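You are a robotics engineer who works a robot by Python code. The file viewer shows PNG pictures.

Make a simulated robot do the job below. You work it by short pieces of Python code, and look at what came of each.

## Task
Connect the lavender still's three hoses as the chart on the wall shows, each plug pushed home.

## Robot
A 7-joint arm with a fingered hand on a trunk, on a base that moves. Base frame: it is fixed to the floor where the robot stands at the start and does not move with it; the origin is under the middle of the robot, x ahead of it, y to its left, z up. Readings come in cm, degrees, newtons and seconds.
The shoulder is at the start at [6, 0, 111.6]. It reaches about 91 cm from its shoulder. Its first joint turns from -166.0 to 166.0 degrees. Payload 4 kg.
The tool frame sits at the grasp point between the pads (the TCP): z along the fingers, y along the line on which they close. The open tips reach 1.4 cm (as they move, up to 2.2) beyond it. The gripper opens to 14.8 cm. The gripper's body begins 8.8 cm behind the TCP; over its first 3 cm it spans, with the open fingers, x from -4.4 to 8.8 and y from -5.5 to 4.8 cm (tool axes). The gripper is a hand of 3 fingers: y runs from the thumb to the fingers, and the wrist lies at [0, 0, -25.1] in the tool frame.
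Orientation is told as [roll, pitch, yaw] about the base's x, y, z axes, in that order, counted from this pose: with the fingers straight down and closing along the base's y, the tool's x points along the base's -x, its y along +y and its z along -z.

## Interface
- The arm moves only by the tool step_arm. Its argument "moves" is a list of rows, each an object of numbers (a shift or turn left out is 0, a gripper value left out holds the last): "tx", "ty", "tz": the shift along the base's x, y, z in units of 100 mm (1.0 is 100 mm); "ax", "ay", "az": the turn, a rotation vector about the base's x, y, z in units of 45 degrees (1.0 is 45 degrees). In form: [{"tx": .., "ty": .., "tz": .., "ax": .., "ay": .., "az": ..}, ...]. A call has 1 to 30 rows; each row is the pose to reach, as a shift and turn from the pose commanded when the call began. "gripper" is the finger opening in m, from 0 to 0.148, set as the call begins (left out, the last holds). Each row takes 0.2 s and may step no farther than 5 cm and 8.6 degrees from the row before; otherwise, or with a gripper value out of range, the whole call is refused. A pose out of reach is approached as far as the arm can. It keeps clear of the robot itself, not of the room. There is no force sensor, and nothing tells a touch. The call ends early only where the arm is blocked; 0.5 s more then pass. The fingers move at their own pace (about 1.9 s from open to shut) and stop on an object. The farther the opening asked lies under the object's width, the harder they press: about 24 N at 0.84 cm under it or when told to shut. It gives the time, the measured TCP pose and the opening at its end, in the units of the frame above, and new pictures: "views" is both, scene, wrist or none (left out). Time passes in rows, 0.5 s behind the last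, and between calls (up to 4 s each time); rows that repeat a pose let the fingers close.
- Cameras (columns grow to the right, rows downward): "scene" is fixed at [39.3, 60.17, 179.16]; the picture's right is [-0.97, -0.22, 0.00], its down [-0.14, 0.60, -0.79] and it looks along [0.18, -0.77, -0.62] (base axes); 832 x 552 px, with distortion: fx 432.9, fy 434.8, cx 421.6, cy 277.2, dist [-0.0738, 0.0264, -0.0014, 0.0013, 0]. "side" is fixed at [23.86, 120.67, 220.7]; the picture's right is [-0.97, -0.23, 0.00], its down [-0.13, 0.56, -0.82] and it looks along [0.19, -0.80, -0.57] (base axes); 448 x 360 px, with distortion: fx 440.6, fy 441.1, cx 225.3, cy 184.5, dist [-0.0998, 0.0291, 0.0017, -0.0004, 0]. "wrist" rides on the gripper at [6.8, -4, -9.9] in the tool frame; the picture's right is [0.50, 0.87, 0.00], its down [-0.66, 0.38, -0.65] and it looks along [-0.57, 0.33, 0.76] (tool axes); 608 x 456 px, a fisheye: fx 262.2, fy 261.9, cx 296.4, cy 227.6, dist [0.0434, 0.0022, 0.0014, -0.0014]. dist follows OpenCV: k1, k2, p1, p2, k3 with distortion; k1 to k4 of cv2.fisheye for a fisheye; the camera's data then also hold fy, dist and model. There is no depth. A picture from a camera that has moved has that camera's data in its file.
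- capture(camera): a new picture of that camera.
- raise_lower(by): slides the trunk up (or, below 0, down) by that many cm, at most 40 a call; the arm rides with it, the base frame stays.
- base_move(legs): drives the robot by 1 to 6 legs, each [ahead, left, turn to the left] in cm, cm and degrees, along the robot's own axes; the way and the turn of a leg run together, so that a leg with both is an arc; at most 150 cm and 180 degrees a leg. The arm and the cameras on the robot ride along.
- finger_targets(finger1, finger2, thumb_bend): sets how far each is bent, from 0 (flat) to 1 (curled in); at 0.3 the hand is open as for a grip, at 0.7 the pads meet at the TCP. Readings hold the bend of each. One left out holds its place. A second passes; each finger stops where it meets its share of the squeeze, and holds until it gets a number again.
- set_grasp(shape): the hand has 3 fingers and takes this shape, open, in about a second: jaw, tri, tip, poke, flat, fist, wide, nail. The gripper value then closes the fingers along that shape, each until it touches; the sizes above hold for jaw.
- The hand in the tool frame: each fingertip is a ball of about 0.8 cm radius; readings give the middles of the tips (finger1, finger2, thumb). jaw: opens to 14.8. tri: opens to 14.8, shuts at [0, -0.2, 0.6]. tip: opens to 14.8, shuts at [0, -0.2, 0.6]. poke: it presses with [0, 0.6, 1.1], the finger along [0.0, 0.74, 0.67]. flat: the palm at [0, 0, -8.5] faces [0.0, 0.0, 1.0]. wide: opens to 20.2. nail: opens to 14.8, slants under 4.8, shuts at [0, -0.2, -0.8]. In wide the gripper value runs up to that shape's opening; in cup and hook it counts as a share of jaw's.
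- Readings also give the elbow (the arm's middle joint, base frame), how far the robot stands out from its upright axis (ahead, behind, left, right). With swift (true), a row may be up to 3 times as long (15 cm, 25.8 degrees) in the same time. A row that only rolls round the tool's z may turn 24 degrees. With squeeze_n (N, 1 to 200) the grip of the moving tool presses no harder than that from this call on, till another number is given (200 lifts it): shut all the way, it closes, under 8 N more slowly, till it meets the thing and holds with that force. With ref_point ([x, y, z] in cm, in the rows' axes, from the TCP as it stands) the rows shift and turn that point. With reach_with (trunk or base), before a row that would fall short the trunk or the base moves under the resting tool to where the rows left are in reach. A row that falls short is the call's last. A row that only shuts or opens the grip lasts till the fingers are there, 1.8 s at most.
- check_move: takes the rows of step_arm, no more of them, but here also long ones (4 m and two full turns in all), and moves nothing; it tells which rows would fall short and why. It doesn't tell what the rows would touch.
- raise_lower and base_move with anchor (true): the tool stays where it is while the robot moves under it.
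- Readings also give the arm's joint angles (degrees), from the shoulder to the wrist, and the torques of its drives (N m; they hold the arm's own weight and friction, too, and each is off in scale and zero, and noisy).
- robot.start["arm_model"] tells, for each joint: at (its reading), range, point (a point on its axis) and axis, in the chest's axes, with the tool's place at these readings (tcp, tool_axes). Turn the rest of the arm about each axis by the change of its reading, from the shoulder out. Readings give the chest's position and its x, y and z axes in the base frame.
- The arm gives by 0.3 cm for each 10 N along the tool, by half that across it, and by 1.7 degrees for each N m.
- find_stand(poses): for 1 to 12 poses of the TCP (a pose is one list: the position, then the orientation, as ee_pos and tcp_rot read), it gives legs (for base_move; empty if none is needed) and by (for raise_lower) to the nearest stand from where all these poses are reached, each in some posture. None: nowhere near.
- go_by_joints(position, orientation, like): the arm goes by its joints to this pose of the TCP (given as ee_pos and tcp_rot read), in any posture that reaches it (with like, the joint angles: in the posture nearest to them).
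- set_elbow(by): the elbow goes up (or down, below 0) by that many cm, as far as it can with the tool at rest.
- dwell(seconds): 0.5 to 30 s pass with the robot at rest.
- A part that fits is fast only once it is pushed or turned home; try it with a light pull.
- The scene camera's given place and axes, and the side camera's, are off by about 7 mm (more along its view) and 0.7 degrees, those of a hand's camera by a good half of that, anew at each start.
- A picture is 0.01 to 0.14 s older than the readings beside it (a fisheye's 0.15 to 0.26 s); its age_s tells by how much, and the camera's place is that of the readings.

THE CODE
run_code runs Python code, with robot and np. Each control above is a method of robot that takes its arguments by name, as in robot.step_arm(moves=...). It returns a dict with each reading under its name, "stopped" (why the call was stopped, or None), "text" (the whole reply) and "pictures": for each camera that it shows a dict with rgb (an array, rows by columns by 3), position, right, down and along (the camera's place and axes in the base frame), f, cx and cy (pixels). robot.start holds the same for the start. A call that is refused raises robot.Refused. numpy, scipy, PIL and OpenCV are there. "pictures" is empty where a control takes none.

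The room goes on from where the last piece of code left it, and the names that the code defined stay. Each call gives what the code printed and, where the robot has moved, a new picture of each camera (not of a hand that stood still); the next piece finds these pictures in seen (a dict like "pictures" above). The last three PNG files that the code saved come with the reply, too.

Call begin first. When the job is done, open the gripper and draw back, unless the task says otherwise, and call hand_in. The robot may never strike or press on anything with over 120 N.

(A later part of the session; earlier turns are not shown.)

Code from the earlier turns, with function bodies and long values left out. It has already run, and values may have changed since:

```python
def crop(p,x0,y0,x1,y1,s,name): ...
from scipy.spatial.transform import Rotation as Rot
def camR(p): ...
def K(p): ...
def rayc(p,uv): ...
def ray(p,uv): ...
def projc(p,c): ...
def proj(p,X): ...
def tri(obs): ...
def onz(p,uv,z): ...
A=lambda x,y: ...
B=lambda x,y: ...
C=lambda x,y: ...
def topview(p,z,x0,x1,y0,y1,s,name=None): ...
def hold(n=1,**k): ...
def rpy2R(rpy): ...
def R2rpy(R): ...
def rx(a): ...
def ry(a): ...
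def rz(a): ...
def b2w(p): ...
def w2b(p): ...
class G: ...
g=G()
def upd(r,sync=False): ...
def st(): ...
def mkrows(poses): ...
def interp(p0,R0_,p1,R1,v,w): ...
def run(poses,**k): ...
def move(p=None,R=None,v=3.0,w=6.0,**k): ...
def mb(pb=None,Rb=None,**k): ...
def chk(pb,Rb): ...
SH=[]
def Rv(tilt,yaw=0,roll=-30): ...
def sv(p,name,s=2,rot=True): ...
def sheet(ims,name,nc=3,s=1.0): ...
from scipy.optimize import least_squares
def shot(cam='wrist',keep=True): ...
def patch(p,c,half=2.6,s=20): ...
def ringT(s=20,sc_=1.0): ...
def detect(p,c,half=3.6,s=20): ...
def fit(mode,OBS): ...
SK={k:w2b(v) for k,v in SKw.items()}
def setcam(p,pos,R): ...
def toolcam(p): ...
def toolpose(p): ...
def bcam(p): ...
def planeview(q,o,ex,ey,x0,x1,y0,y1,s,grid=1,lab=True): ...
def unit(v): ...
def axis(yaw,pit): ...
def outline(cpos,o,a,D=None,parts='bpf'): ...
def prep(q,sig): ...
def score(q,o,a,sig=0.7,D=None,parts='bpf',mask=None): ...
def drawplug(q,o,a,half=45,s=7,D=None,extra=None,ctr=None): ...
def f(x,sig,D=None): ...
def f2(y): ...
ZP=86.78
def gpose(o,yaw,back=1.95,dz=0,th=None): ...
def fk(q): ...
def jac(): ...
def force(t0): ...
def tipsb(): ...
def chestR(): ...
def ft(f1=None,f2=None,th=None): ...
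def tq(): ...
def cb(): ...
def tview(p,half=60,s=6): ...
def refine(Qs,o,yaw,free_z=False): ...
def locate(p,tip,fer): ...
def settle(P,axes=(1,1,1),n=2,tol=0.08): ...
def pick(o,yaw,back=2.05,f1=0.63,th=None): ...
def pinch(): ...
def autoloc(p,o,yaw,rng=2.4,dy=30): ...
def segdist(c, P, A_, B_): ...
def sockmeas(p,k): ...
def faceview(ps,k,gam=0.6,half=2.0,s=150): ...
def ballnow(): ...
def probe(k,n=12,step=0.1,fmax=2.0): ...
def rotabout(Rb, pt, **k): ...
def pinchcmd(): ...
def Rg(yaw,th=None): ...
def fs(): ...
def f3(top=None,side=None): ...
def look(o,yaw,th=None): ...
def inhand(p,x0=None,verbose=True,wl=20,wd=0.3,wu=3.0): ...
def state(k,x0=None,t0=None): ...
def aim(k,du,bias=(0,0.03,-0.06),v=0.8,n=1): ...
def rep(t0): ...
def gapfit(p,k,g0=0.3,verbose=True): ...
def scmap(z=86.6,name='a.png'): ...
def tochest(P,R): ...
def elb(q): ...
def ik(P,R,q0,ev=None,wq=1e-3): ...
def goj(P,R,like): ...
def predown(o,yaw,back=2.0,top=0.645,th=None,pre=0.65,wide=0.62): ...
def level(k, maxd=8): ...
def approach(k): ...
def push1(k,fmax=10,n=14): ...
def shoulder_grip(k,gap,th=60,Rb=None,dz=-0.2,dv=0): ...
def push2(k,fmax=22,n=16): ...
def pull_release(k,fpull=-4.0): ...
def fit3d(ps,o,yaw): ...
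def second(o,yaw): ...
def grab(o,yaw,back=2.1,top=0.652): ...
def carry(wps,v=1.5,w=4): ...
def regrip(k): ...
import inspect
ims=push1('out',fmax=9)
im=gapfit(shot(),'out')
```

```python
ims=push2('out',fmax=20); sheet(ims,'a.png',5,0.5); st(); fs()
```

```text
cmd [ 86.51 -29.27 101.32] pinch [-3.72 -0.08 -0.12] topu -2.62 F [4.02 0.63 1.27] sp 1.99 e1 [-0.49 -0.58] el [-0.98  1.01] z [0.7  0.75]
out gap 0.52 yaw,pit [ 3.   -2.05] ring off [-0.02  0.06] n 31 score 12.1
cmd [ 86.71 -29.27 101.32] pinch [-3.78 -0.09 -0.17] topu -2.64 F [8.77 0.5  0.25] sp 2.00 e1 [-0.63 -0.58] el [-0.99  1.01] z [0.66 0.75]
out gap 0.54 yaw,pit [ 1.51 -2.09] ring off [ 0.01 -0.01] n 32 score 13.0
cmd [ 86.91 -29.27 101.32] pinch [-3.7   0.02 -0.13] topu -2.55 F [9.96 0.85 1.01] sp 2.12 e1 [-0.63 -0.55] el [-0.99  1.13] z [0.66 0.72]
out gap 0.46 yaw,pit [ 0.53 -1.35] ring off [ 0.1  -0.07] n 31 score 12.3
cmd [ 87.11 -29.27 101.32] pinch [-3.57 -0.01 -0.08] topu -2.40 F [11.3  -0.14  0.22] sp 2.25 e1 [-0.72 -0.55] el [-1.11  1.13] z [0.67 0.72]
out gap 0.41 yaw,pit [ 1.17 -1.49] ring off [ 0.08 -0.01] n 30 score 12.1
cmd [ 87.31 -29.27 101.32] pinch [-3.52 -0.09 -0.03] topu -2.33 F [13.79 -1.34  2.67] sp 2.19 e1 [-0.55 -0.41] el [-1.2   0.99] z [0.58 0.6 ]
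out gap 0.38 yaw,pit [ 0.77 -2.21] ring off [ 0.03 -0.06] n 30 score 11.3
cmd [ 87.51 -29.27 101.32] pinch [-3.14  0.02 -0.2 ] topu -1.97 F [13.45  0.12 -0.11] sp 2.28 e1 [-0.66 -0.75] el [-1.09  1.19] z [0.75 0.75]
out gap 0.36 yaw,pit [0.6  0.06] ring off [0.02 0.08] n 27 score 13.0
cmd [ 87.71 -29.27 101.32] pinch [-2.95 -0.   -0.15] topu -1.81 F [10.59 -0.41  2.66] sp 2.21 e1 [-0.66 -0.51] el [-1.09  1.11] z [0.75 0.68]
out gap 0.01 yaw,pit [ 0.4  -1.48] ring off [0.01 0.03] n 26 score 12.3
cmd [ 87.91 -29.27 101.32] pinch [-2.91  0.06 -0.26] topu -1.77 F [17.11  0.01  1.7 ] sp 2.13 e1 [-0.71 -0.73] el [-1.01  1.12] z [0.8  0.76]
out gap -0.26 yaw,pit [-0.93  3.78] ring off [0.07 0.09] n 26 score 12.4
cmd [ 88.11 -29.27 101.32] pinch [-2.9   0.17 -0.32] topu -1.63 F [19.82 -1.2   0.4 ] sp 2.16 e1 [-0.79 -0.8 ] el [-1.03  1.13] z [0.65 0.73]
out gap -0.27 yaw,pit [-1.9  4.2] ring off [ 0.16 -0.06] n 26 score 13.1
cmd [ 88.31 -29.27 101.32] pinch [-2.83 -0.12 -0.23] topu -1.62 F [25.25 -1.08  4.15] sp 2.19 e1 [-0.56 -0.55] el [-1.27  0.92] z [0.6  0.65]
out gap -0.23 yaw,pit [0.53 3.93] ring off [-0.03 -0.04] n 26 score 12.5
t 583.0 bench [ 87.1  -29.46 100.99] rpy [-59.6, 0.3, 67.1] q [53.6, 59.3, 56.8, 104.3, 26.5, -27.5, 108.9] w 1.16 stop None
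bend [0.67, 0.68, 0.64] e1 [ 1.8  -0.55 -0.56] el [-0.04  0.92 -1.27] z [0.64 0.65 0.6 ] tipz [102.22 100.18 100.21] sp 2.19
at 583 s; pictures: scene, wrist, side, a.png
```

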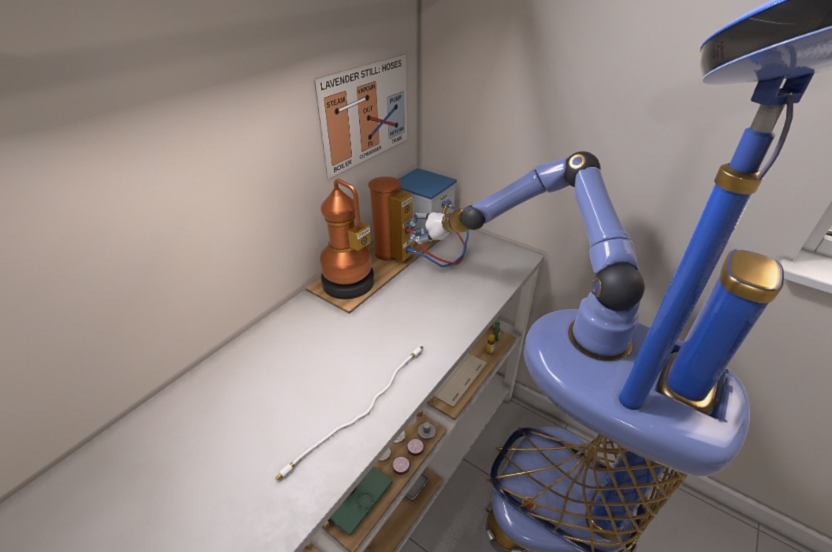

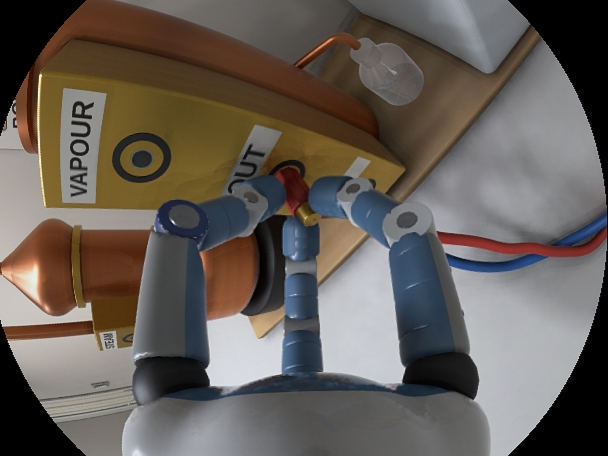

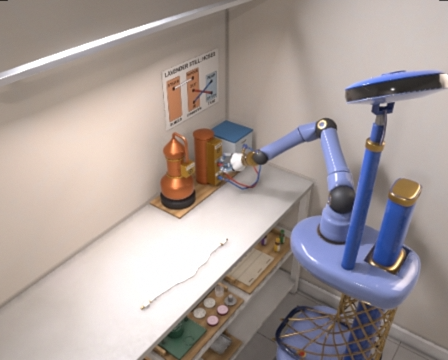

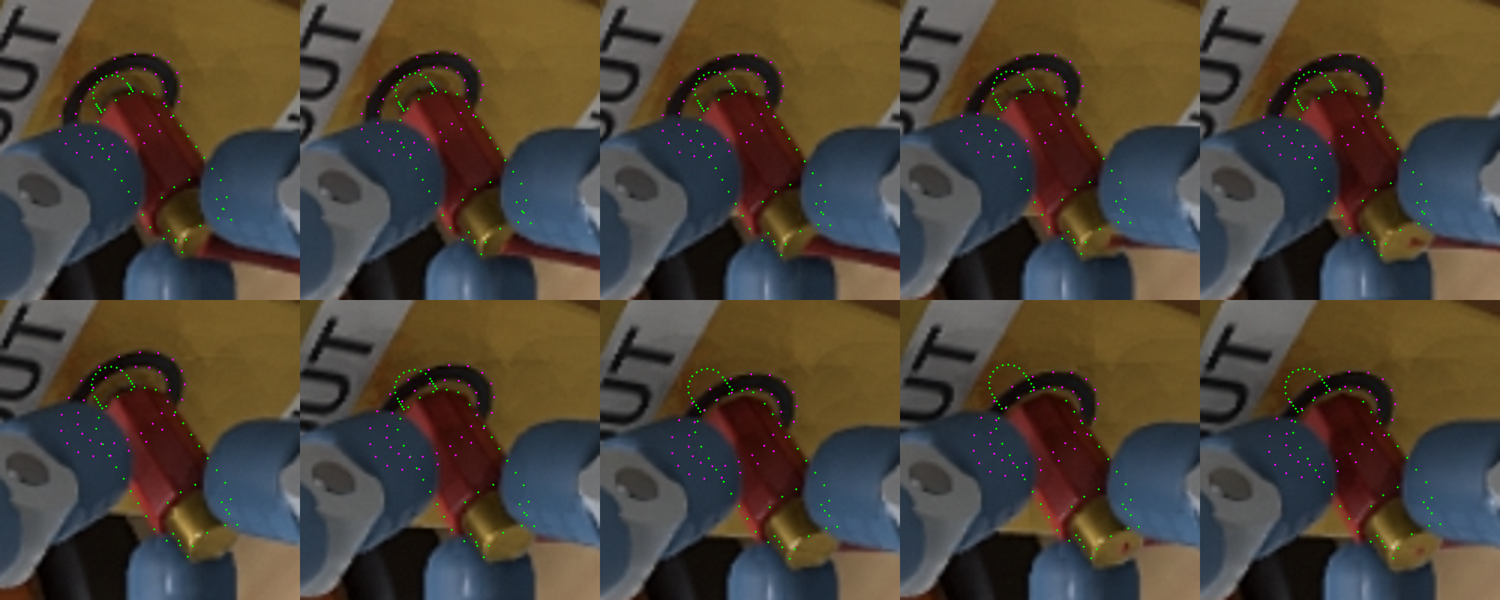

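```python
ims=pull_release('out'); sheet(ims,'a.png',3,1); sv(SH[-1],'b.png'); st()
```

```text
pull [-4.94 -0.06  0.56] 2
out gap -0.02 yaw,pit [1.15 1.07] ring off [0.02 0.06] n 26 score 12.7
bend [0.62, 0.62, 0.64] e1 [ 1.8  -1.19 -1.21] el [-0.04  2.01 -2.04] z [0.64 0.61 0.73] tipz [102.39  99.8   99.76] sp 4.05
out gap -0.29 yaw,pit [-1.43  5.  ] ring off [ 0.02 -0.  ] n 38 score 10.9
t 588.9 bench [ 85.68 -29.41 101.41] rpy [-60.2, 0.5, 66.9] q [56.6, 59.0, 58.9, 108.6, 24.2, -29.8, 110.1] w 1.95 stop None
at 589 s; pictures: scene, wrist, side, a.png, b.png
```

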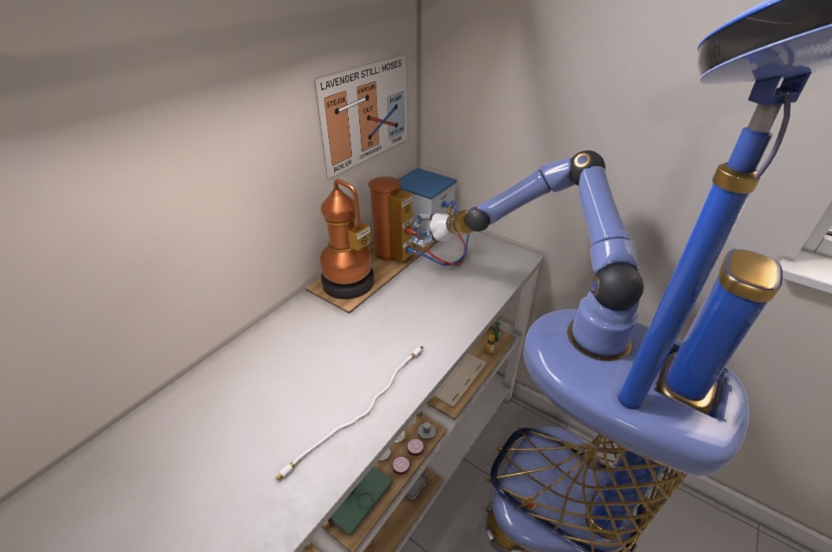

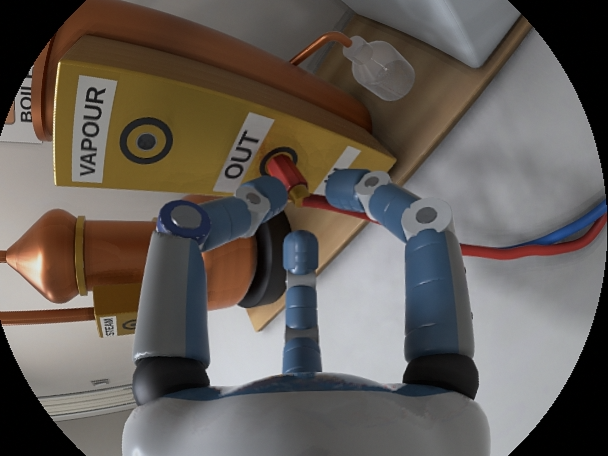

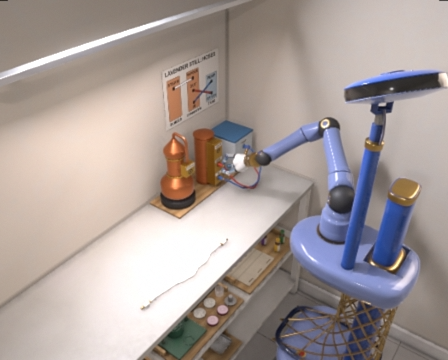

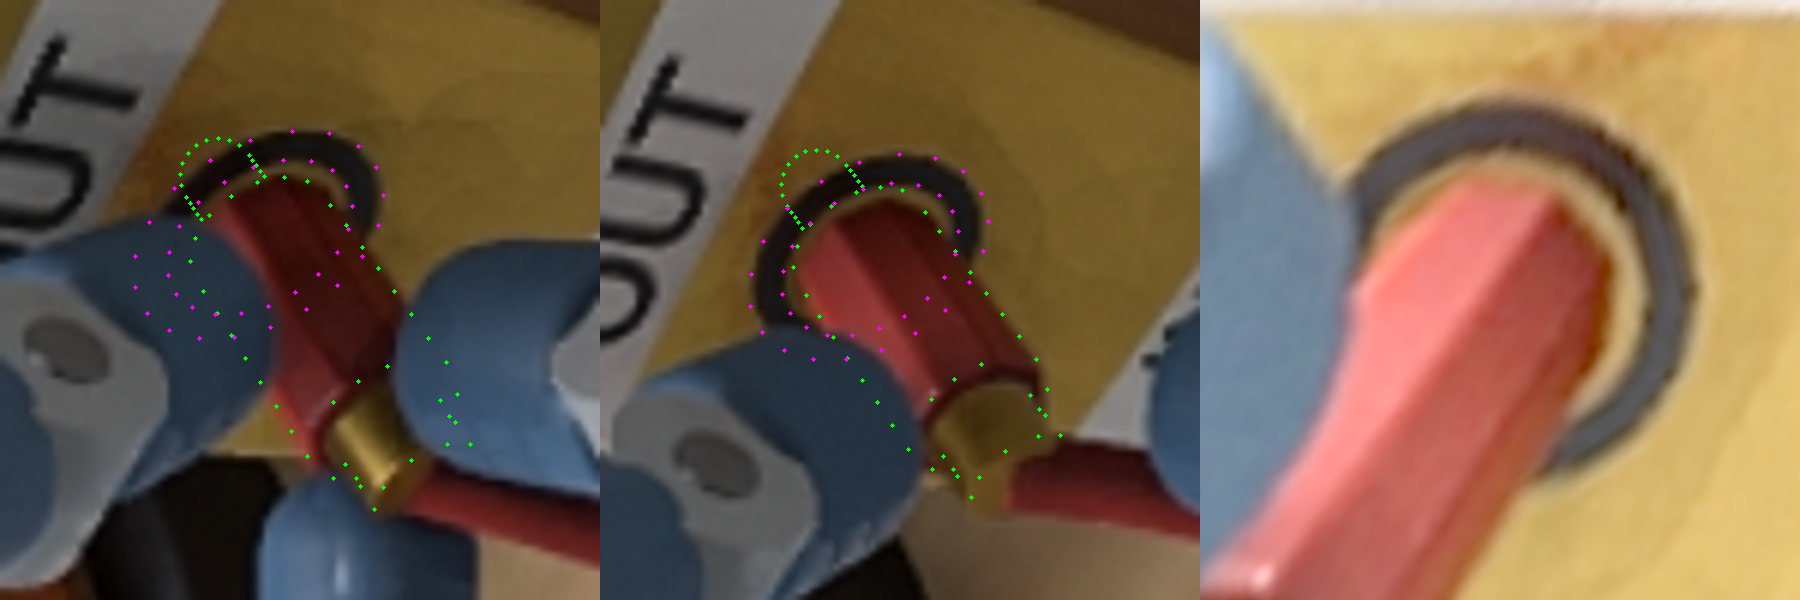

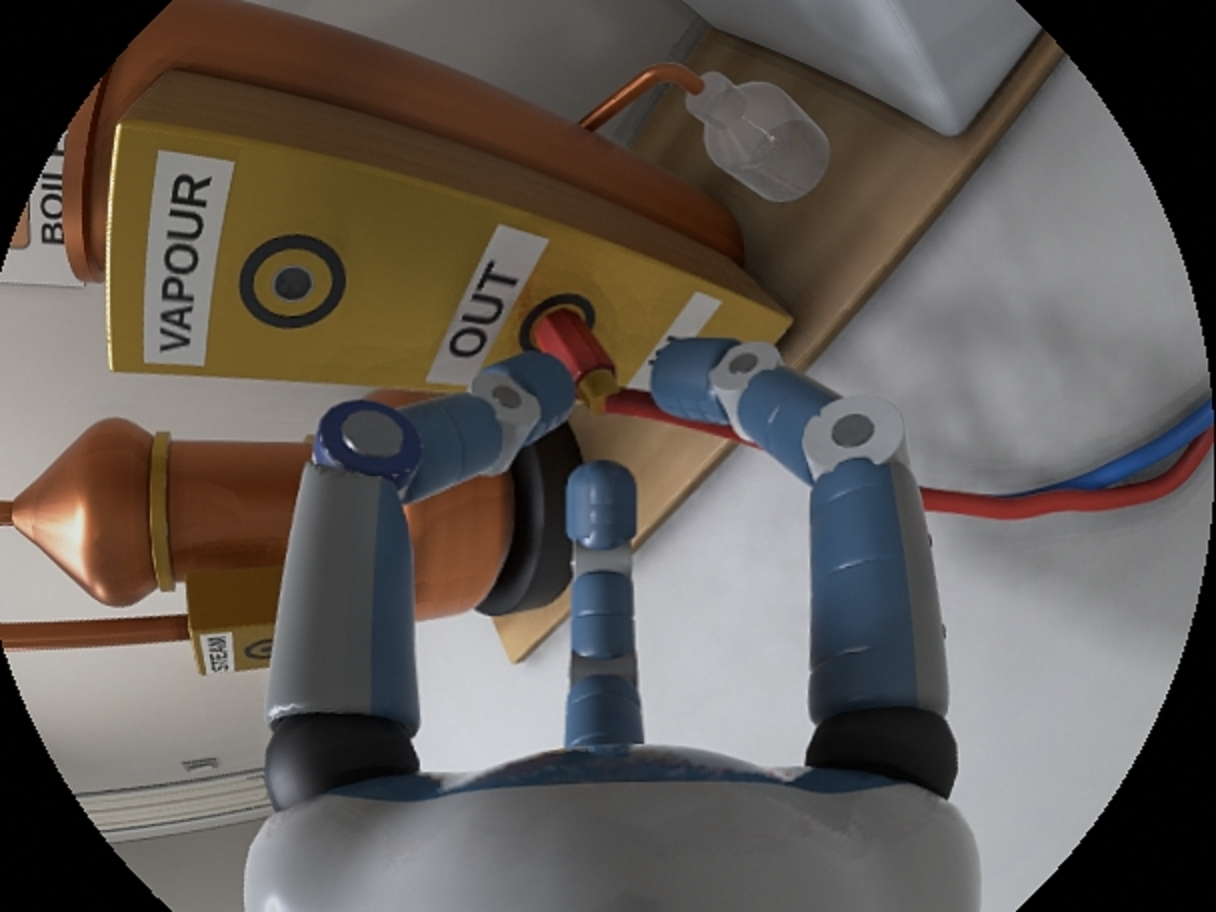

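```python
mb(cb()+[-1.5,0,3.5],v=1); mb([76,-22,110],v=2); upd(hold(1)); st()
scmap('a.png')
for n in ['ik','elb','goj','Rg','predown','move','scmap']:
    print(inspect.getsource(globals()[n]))
am=robot.start['arm_model']; print(am if not isinstance(am,dict) else {k:v for k,v in am.items()})
```

```text
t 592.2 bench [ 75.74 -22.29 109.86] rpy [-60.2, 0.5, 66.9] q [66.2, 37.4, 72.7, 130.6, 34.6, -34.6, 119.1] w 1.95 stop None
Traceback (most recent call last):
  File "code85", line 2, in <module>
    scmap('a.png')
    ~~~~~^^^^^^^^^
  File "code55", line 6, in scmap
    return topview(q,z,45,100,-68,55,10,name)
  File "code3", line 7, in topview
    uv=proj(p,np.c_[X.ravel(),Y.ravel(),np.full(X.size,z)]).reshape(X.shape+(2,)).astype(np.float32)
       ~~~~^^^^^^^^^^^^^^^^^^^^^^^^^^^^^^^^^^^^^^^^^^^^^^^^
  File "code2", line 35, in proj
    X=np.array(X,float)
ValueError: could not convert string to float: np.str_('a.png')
at 592 s; pictures: scene, wrist, side
```

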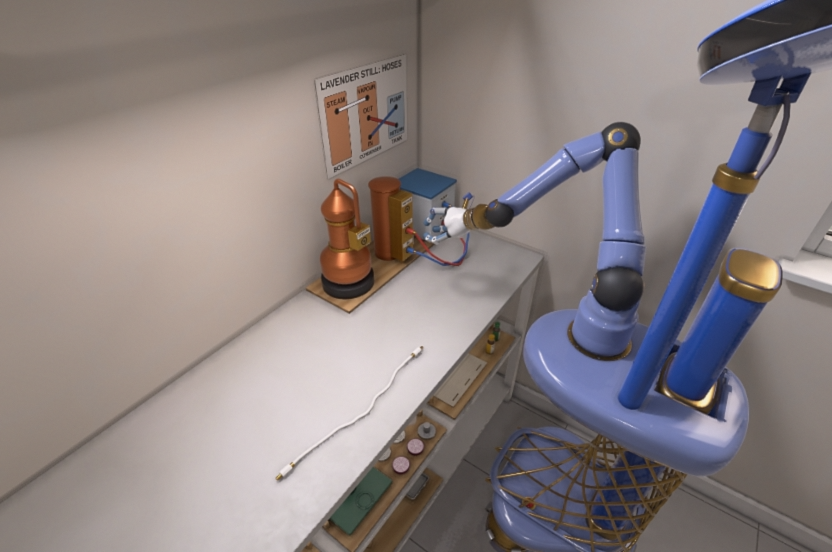

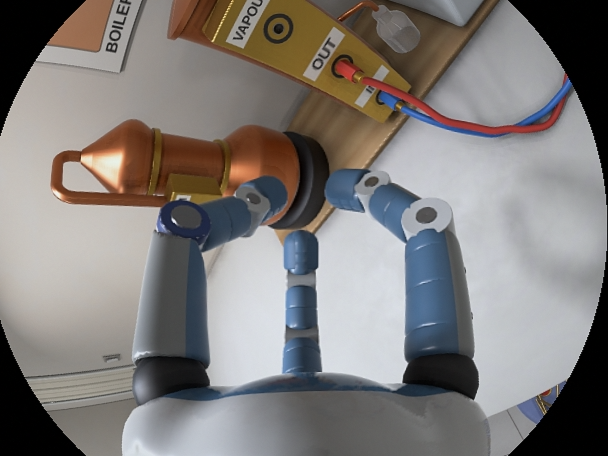

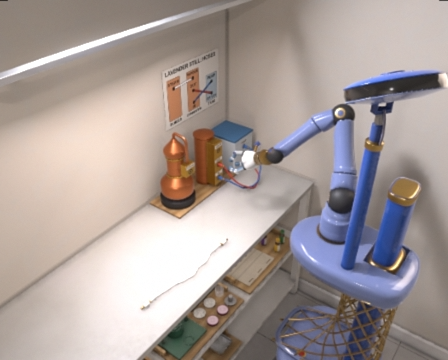

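```python
am=robot.start['arm_model']; print(am)
scmap(name='a.png')
```

```text
{'at': [26.45, -0.79, -18.25, 67.68, -0.27, 113.07, -134.8], 'range': [[-164.0, 164.0], [-84.0, 118.0], [-147.0, 147.0], [2.0, 147.0], [-164.0, 164.0], [-115.0, 115.0], [-172.0, 172.0]], 'point': [[6.0, 0.0, -16.17], [6.0, 0.0, 0.02], [5.88, 0.06, 10.12], [8.18, -2.36, 33.72], [13.91, -8.08, 41.14], [28.26, -22.33, 49.76], [28.26, -22.33, 42.76]], 'axis': [[0.0, 0.0, -1.0], [0.4454, 0.8953, 0.0], [-0.0124, 0.0061, 0.9999], [0.7034, 0.7108, 0.0043], [0.6528, -0.6483, 0.3919], [0.7047, 0.7095, 0.0], [0.0, 0.0, -1.0]], 'slides': [False, False, False, False, False, False, False], 'tcp': [28.26, -22.34, 24.69], 'tool_axes': [[-1.0, 0.0, 0.0], [0.0, 1.0, 0.0], [0.0, 0.0, -1.0]]}
at 592 s; pictures: a.png
```

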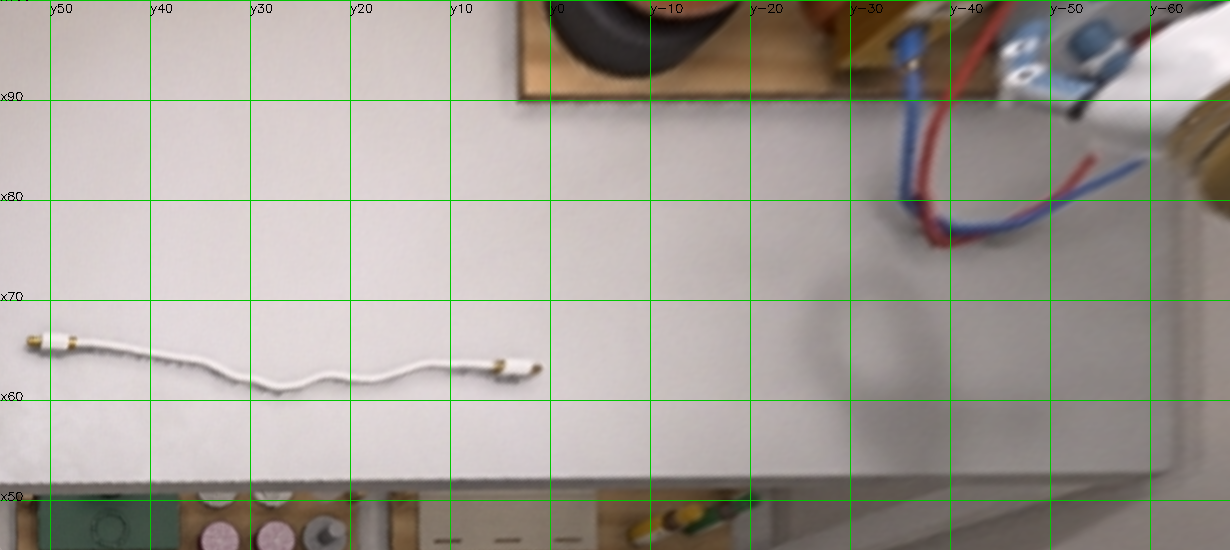

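```python
LIM=np.array(robot.start['arm_model']['range'])
def ikall(P,R,n=40,seed=0):
    rs=np.random.RandomState(seed); pc,Rc=tochest(P,R); out=[]
    mid=LIM.mean(1); half=(LIM[:,1]-LIM[:,0])/2
    for i in range(n):
        q0=mid+half*rs.uniform(-.9,.9,7)
        def res(q):
            p_,R_,ax,pt=fk(q); return np.r_[p_-pc,Rot.from_matrix(R_@Rc.T).as_rotvec()*20,0.1*((q-mid)/half)**4]
        s=least_squares(res,q0,bounds=(LIM[:,0],LIM[:,1]),max_nfev=80)
        e=np.linalg.norm(s.fun[:6])
        if not any(np.abs(s.x-o[1]).max()<10 for o in out): out.append((e,s.x))
    out.sort(key=lambda t:t[0]); return out
for o,yaw in (([63,2.5,ZP],-92),([65.5,50.5,ZP],88)):
    P,R=gpose(np.array(o),yaw)
    print(o,yaw)
    for e,q in ikall(P,R,24)[:6]: print('  %.2f'%e,q.round(0),elb(q).round(0))
```

```text
[63, 2.5, 86.78] -92
  0.00 [ -45.   83.    5.   42.  139. -105.  147.] [ 45.   5. 116.]
  0.00 [ -67.  101.  -81.   42. -142. -104.  116.] [ 37.  10. 108.]
  0.00 [-56.  85. -27.  42. -13.  99. -43.] [ 41.   8. 115.]
  0.61 [121. -84. 147.  47.  -7.  95. -46.] [ 40.   9. 116.]
  3.03 [ 110.  -84.  125.   60. -164.  -87.  122.] [ 35.  12. 117.]
  4.30 [117. -84. 147.  53. 164. -92. 137.] [ 38.  10. 116.]
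[65.5, 50.5, 86.78] 88
  0.00 [ -50.   87.  -12.   35.  -87.  -40. -104.] [ 43.   7. 114.]
  0.00 [-43.  87.   9.  35.  71.  33.  78.] [ 45.   5. 114.]
  0.00 [-28. 105.  91.  35. 127. -29. -55.] [ 48.  -0. 107.]
  0.00 [-40.  88.  20.  35.  57.  30.  81.] [ 46.   4. 114.]
  0.00 [-59.  92. -48.  35. -55. -50. -98.] [ 40.   9. 112.]
  1.44 [ 121.  -84.  147.   47.  -63.  -46. -108.] [ 40.   9. 116.]
at 592 s; pictures: none, as the robot has not moved
```

```python
def simpath(q,wps,n=8):
    q=np.array(q,float)
    for (P0,y0),(P1,y1) in zip(wps[:-1],wps[1:]):
        for s in np.linspace(0,1,n+1)[1:]:
            P=np.array(P0)*(1-s)+np.array(P1)*s; q,e=ik(P,Rg(y0*(1-s)+y1*s),q)
        print(P1,y1,q.round(0),'%.2f'%e,elb(q).round(0))
    return q
wps=[([63,4.5,88],-92),([63,4.5,93],-92),([64,-15,95],-70),([66,-35,96],-45),([70,-30,102],-20),([76,-15,108],0),([82,-8,109],0),([88,-8,109],0),([80,-29,110],0),([88,-29,110],0)]
for q in ([-56,85,-27,42,-13,99,-43],[-45,83,5,42,139,-105,147],[-67,101,-81,42,-142,-104,116]):
    simpath(q,wps); print()
```

```text
[63, 4.5, 93] -92 [-57.  78. -28.  49. -14. 100. -45.] 0.00 [ 40.   9. 120.]
[64, -15, 95] -70 [-65.  56. -39. 109. -36.  47. -44.] 0.00 [ 35.   7. 132.]
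[66, -35, 96] -45 [-65.  97. -78. 137. -35. -38. -50.] 0.00 [ 38.  10. 111.]
[70, -30, 102] -20 [-60.  98. -91. 140. -32. -68. -68.] 0.00 [ 40.   8. 111.]
[76, -15, 108] 0 [ -69.   92. -100.  131.  -41.  -71.  -67.] 0.00 [ 36.  11. 115.]
[82, -8, 109] 0 [ -71.   91. -100.  115.  -48.  -59.  -54.] 0.00 [ 35.  12. 116.]
[88, -8, 109] 0 [ -63.   90. -100.  102.  -49.  -55.  -50.] 0.00 [ 39.   9. 116.]
[80, -29, 110] 0 [ -43.   87. -100.  119.  -39.  -83.  -78.] 0.00 [ 48.   1. 118.]
[88, -29, 110] 0 [-37.  87. -98. 102. -39. -73. -70.] 0.00 [ 50.  -1. 118.]

[63, 4.5, 93] -92 [ -44.   75.    5.   49.  139. -106.  147.] 0.00 [ 44.   5. 121.]
[64, -15, 95] -70 [-35.  47.  -1. 109. 115. -67. 155.] 0.00 [ 43.  -3. 136.]
[66, -35, 96] -45 [-13.  38. -15. 137.  44. -49. 183.] 0.00 [ 44. -14. 140.]
[70, -30, 102] -20 [ -6.  25. -14. 140.  11. -44. 184.] 0.00 [ 38. -18. 145.]
[76, -15, 108] 0 [-14.  19.  -8. 131.   8. -29. 178.] 0.00 [ 35. -16. 146.]
[82, -8, 109] 0 [-27.  27. -14. 115.  26. -21. 168.] 0.00 [ 37. -11. 144.]
[88, -8, 109] 0 [-24.  34. -14. 102.  26. -15. 168.] 0.00 [ 41. -11. 142.]
[80, -29, 110] 0 [ 26.  23.  13. 119. -27. -22. 194.] 0.00 [ 35. -25. 145.]
[88, -29, 110] 0 [ 23.  33.  14. 102. -27. -14. 194.] 0.00 [ 40. -26. 142.]

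[63, 4.5, 93] -92 [ -70.   97.  -83.   49. -145. -104.  111.] 0.00 [ 35.  11. 111.]
[64, -15, 95] -70 [ -87.   93.  -79.  109. -141.  -48.   74.] 0.00 [ 26.  15. 113.]
[66, -35, 96] -45 [ -49.   59.  -56.  137. -161.   30.   51.] 0.00 [ 42.   2. 131.]
[70, -30, 102] -20 [ -45.   42.  -59.  140. -190.   44.   44.] 0.00 [ 40.  -4. 139.]
[76, -15, 108] 0 [ -56.   31.  -57.  131. -201.   32.   41.] 0.00 [ 34.  -5. 144.]
[82, -8, 109] 0 [ -57.   37.  -52.  115. -197.   20.   46.] 0.00 [ 35.  -2. 141.]
[88, -8, 109] 0 [ -45.   41.  -43.  102. -202.   14.   49.] 0.00 [ 39.  -3. 139.]
[80, -29, 110] 0 [ -22.   29.  -44.  119. -227.   36.   50.] 0.00 [ 39. -14. 144.]
[88, -29, 110] 0 [ -16.   38.  -38.  102. -234.   31.   63.] 0.00 [ 43. -15. 140.]
at 592 s; pictures: none, as the robot has not moved
```

```python
mb([66,-10,118],Rg(0),v=2.5); st()
P=np.array([62,6,108.]); R=Rg(-92)
q,e=ik(P,R,[-56,85,-27,42,-13,99,-43]); print(q,e,elb(q))
try:
    goj(P,R,q)
except robot.Refused as e: print(e)
```

```text
t 594.3 bench [ 65.75 -10.28 117.96] rpy [-60.2, 0.5, 66.9] q [92.6, 19.1, 121.4, 141.0, 68.8, -37.1, 115.5] w 1.95 stop None
[-60.15  63.95 -30.47  50.32 -18.22 110.12 -53.15] 9.05961949407598e-05 [ 38.02   7.8  127.69]
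t 599.8 bench [ 61.91   6.01 108.56] rpy [-59.9, -0.2, -25.0] q [-59.3, 62.9, -28.0, 50.4, -20.1, 110.8, -52.2] w 1.95 stop None
[ 38.26   7.32 128.28]
at 600 s; pictures: scene, wrist, side
```

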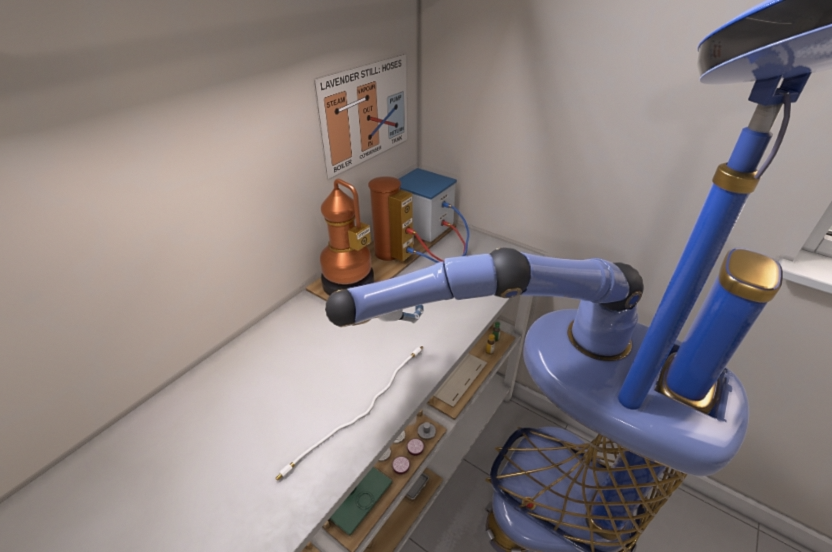

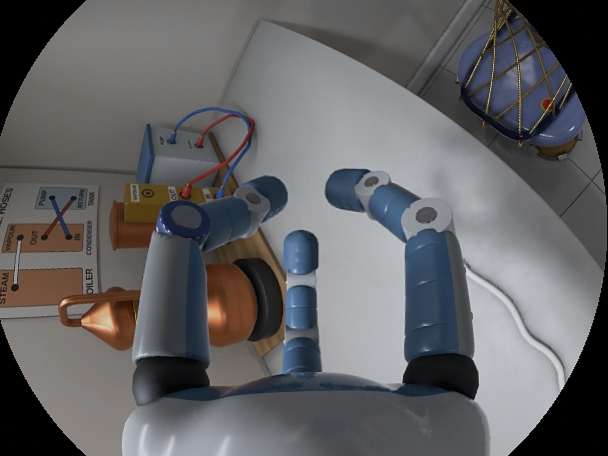

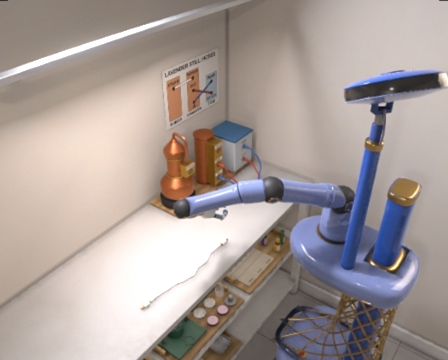

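```python
o=np.array([63,2.3,ZP]); yaw=-92
P,R=gpose(o,yaw,back=4.0,dz=4.0); P=P+axis(yaw+90,0)*0.5
q,e=ik(P,R,g.r['joints'] if 'joints' in g.r else [-59.3, 62.9, -28.0, 50.4, -20.1, 110.8, -52.2]); print(P,q,e)
print([k for k in g.r.keys()])
ok=mb(P,R,v=2); upd(hold(2)); p=shot(); st(); sv(p,'b.png')
o,yaw=autoloc(p,o,yaw,rng=1.8,dy=20); sheet([drawplug(bcam(p),o,axis(yaw,0),half=50,s=6)],'a.png',1,1)
```

```text
[63.64  6.36 91.8 ] [-54.64  83.79 -24.65  36.85 -15.7  105.58 -44.98] 0.0002427118263971245
['stopped', 'text', 'time', 'ee_pos', 'tcp_rot', 'gripper_width', 'shape', 'bend', 'fingertips', 'joint angles', 'joint torques', 'elbow', 'trunk travel left (down, up)', 'robot x, y, heading', 'stands out', 'chest position', 'chest axes', 'pictures']
t 603.3 bench [63.87  6.53 91.58] rpy [-60.3, 0.4, -25.0] q [-53.4, 86.1, -23.7, 31.5, -16.7, 108.7, -45.6] w 1.95 stop None
plug [62.34  2.14] -78.38654034407503 score 15.606660503710957
at 603 s; pictures: scene, wrist, side, b.png, a.png
```

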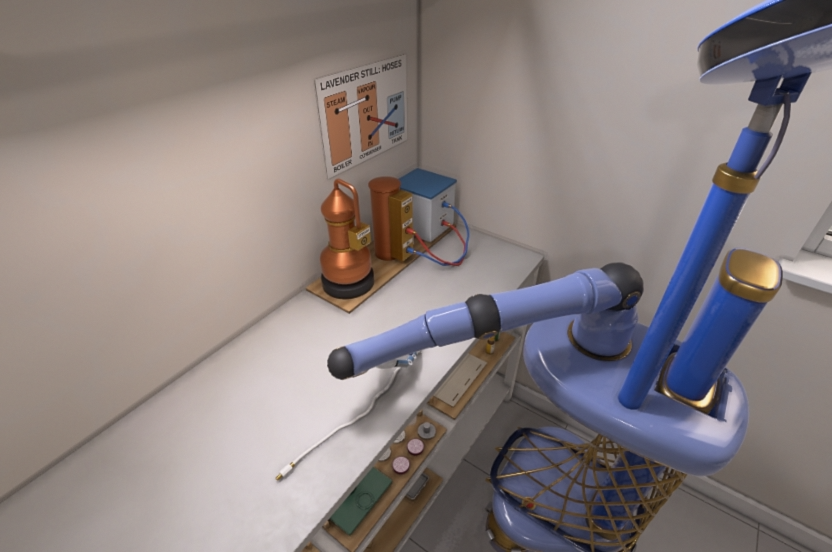

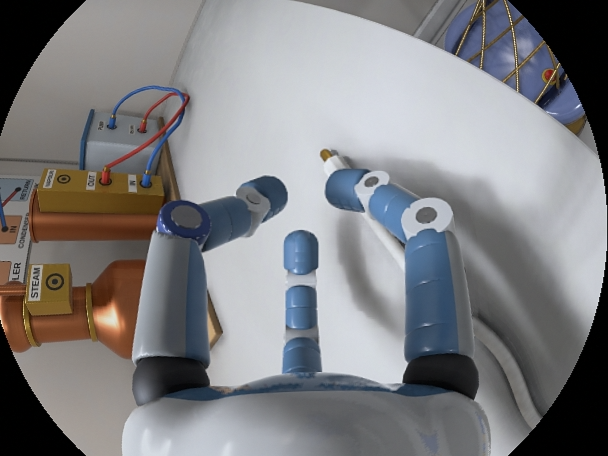

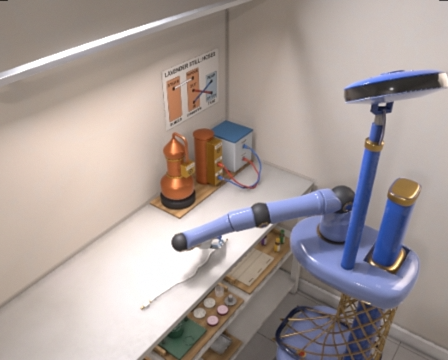

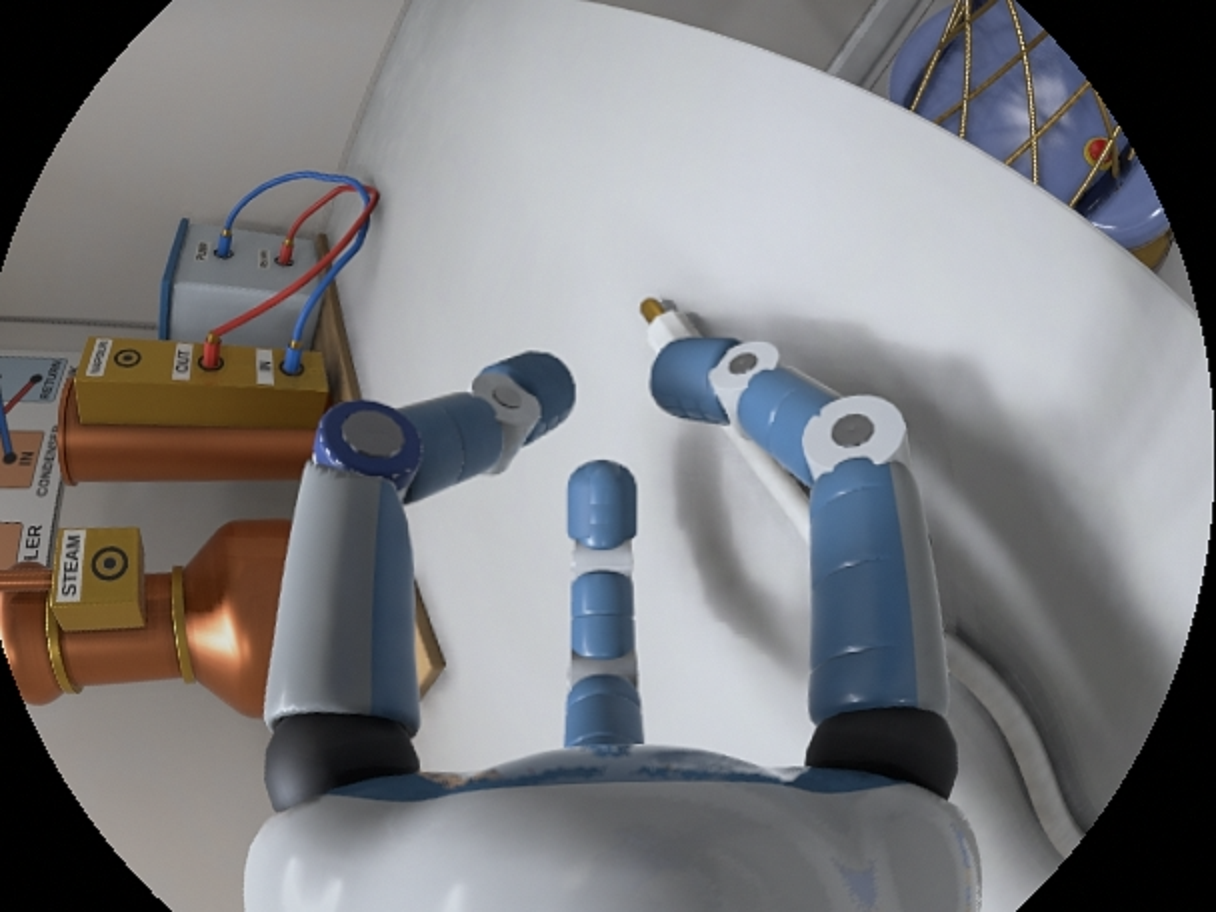

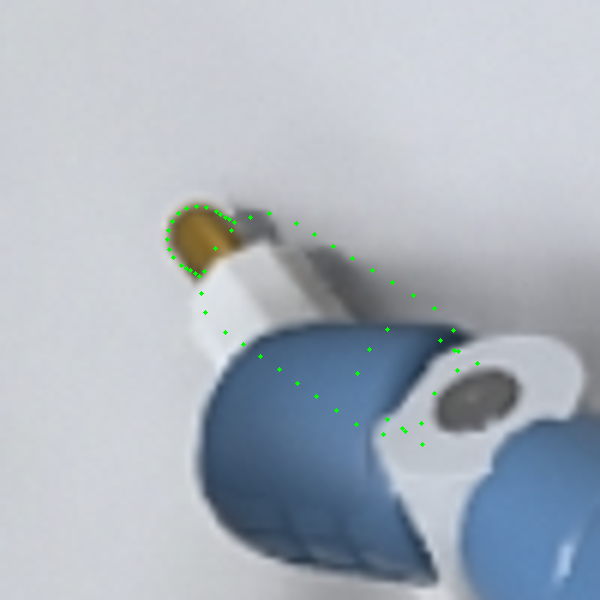

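```python
o=np.array([62.5,2.1,ZP]); yaw=-92
P,R=gpose(o,yaw,back=5.5,dz=3.0); P=P+axis(yaw+90,0)*0.3
ok=mb(P,R,v=1.5); upd(hold(2)); p=shot(); st(); sv(p,'b.png')
p2=second(o,yaw); st(); sv(p2,'c.png')
o1,y1=autoloc(p,o,yaw,rng=0.9,dy=10); o2,y2=autoloc(p2,o,yaw,rng=0.9,dy=10)
x,ims=fit3d([p,p2],o2,y2)
sheet([drawplug(bcam(p),o1,axis(y1,0),half=50,s=6),drawplug(bcam(p2),o2,axis(y2,0),half=50,s=6)]+ims,'a.png',4,0.75)
```

```text
t 604.7 bench [63.2   7.86 90.8 ] rpy [-60.3, 0.3, -25.0] q [-52.8, 90.6, -23.3, 23.1, -16.4, 112.9, -45.6] w 1.95 stop None
t 606.7 bench [59.11  0.24 92.43] rpy [-60.3, 0.3, -25.0] q [-61.3, 68.8, -26.0, 72.4, -15.8, 87.4, -40.1] w 1.95 stop None
plug [62.38  1.94] -80.710328803077 score 16.00739783500925
plug [62.71  2.13] -93.7863711857117 score 21.662106065240298
3d [62.52  2.21 87.01] [-94.56   0.7 ] score 19.24181322850895
at 607 s; pictures: scene, wrist, side, b.png, c.png, a.png
```

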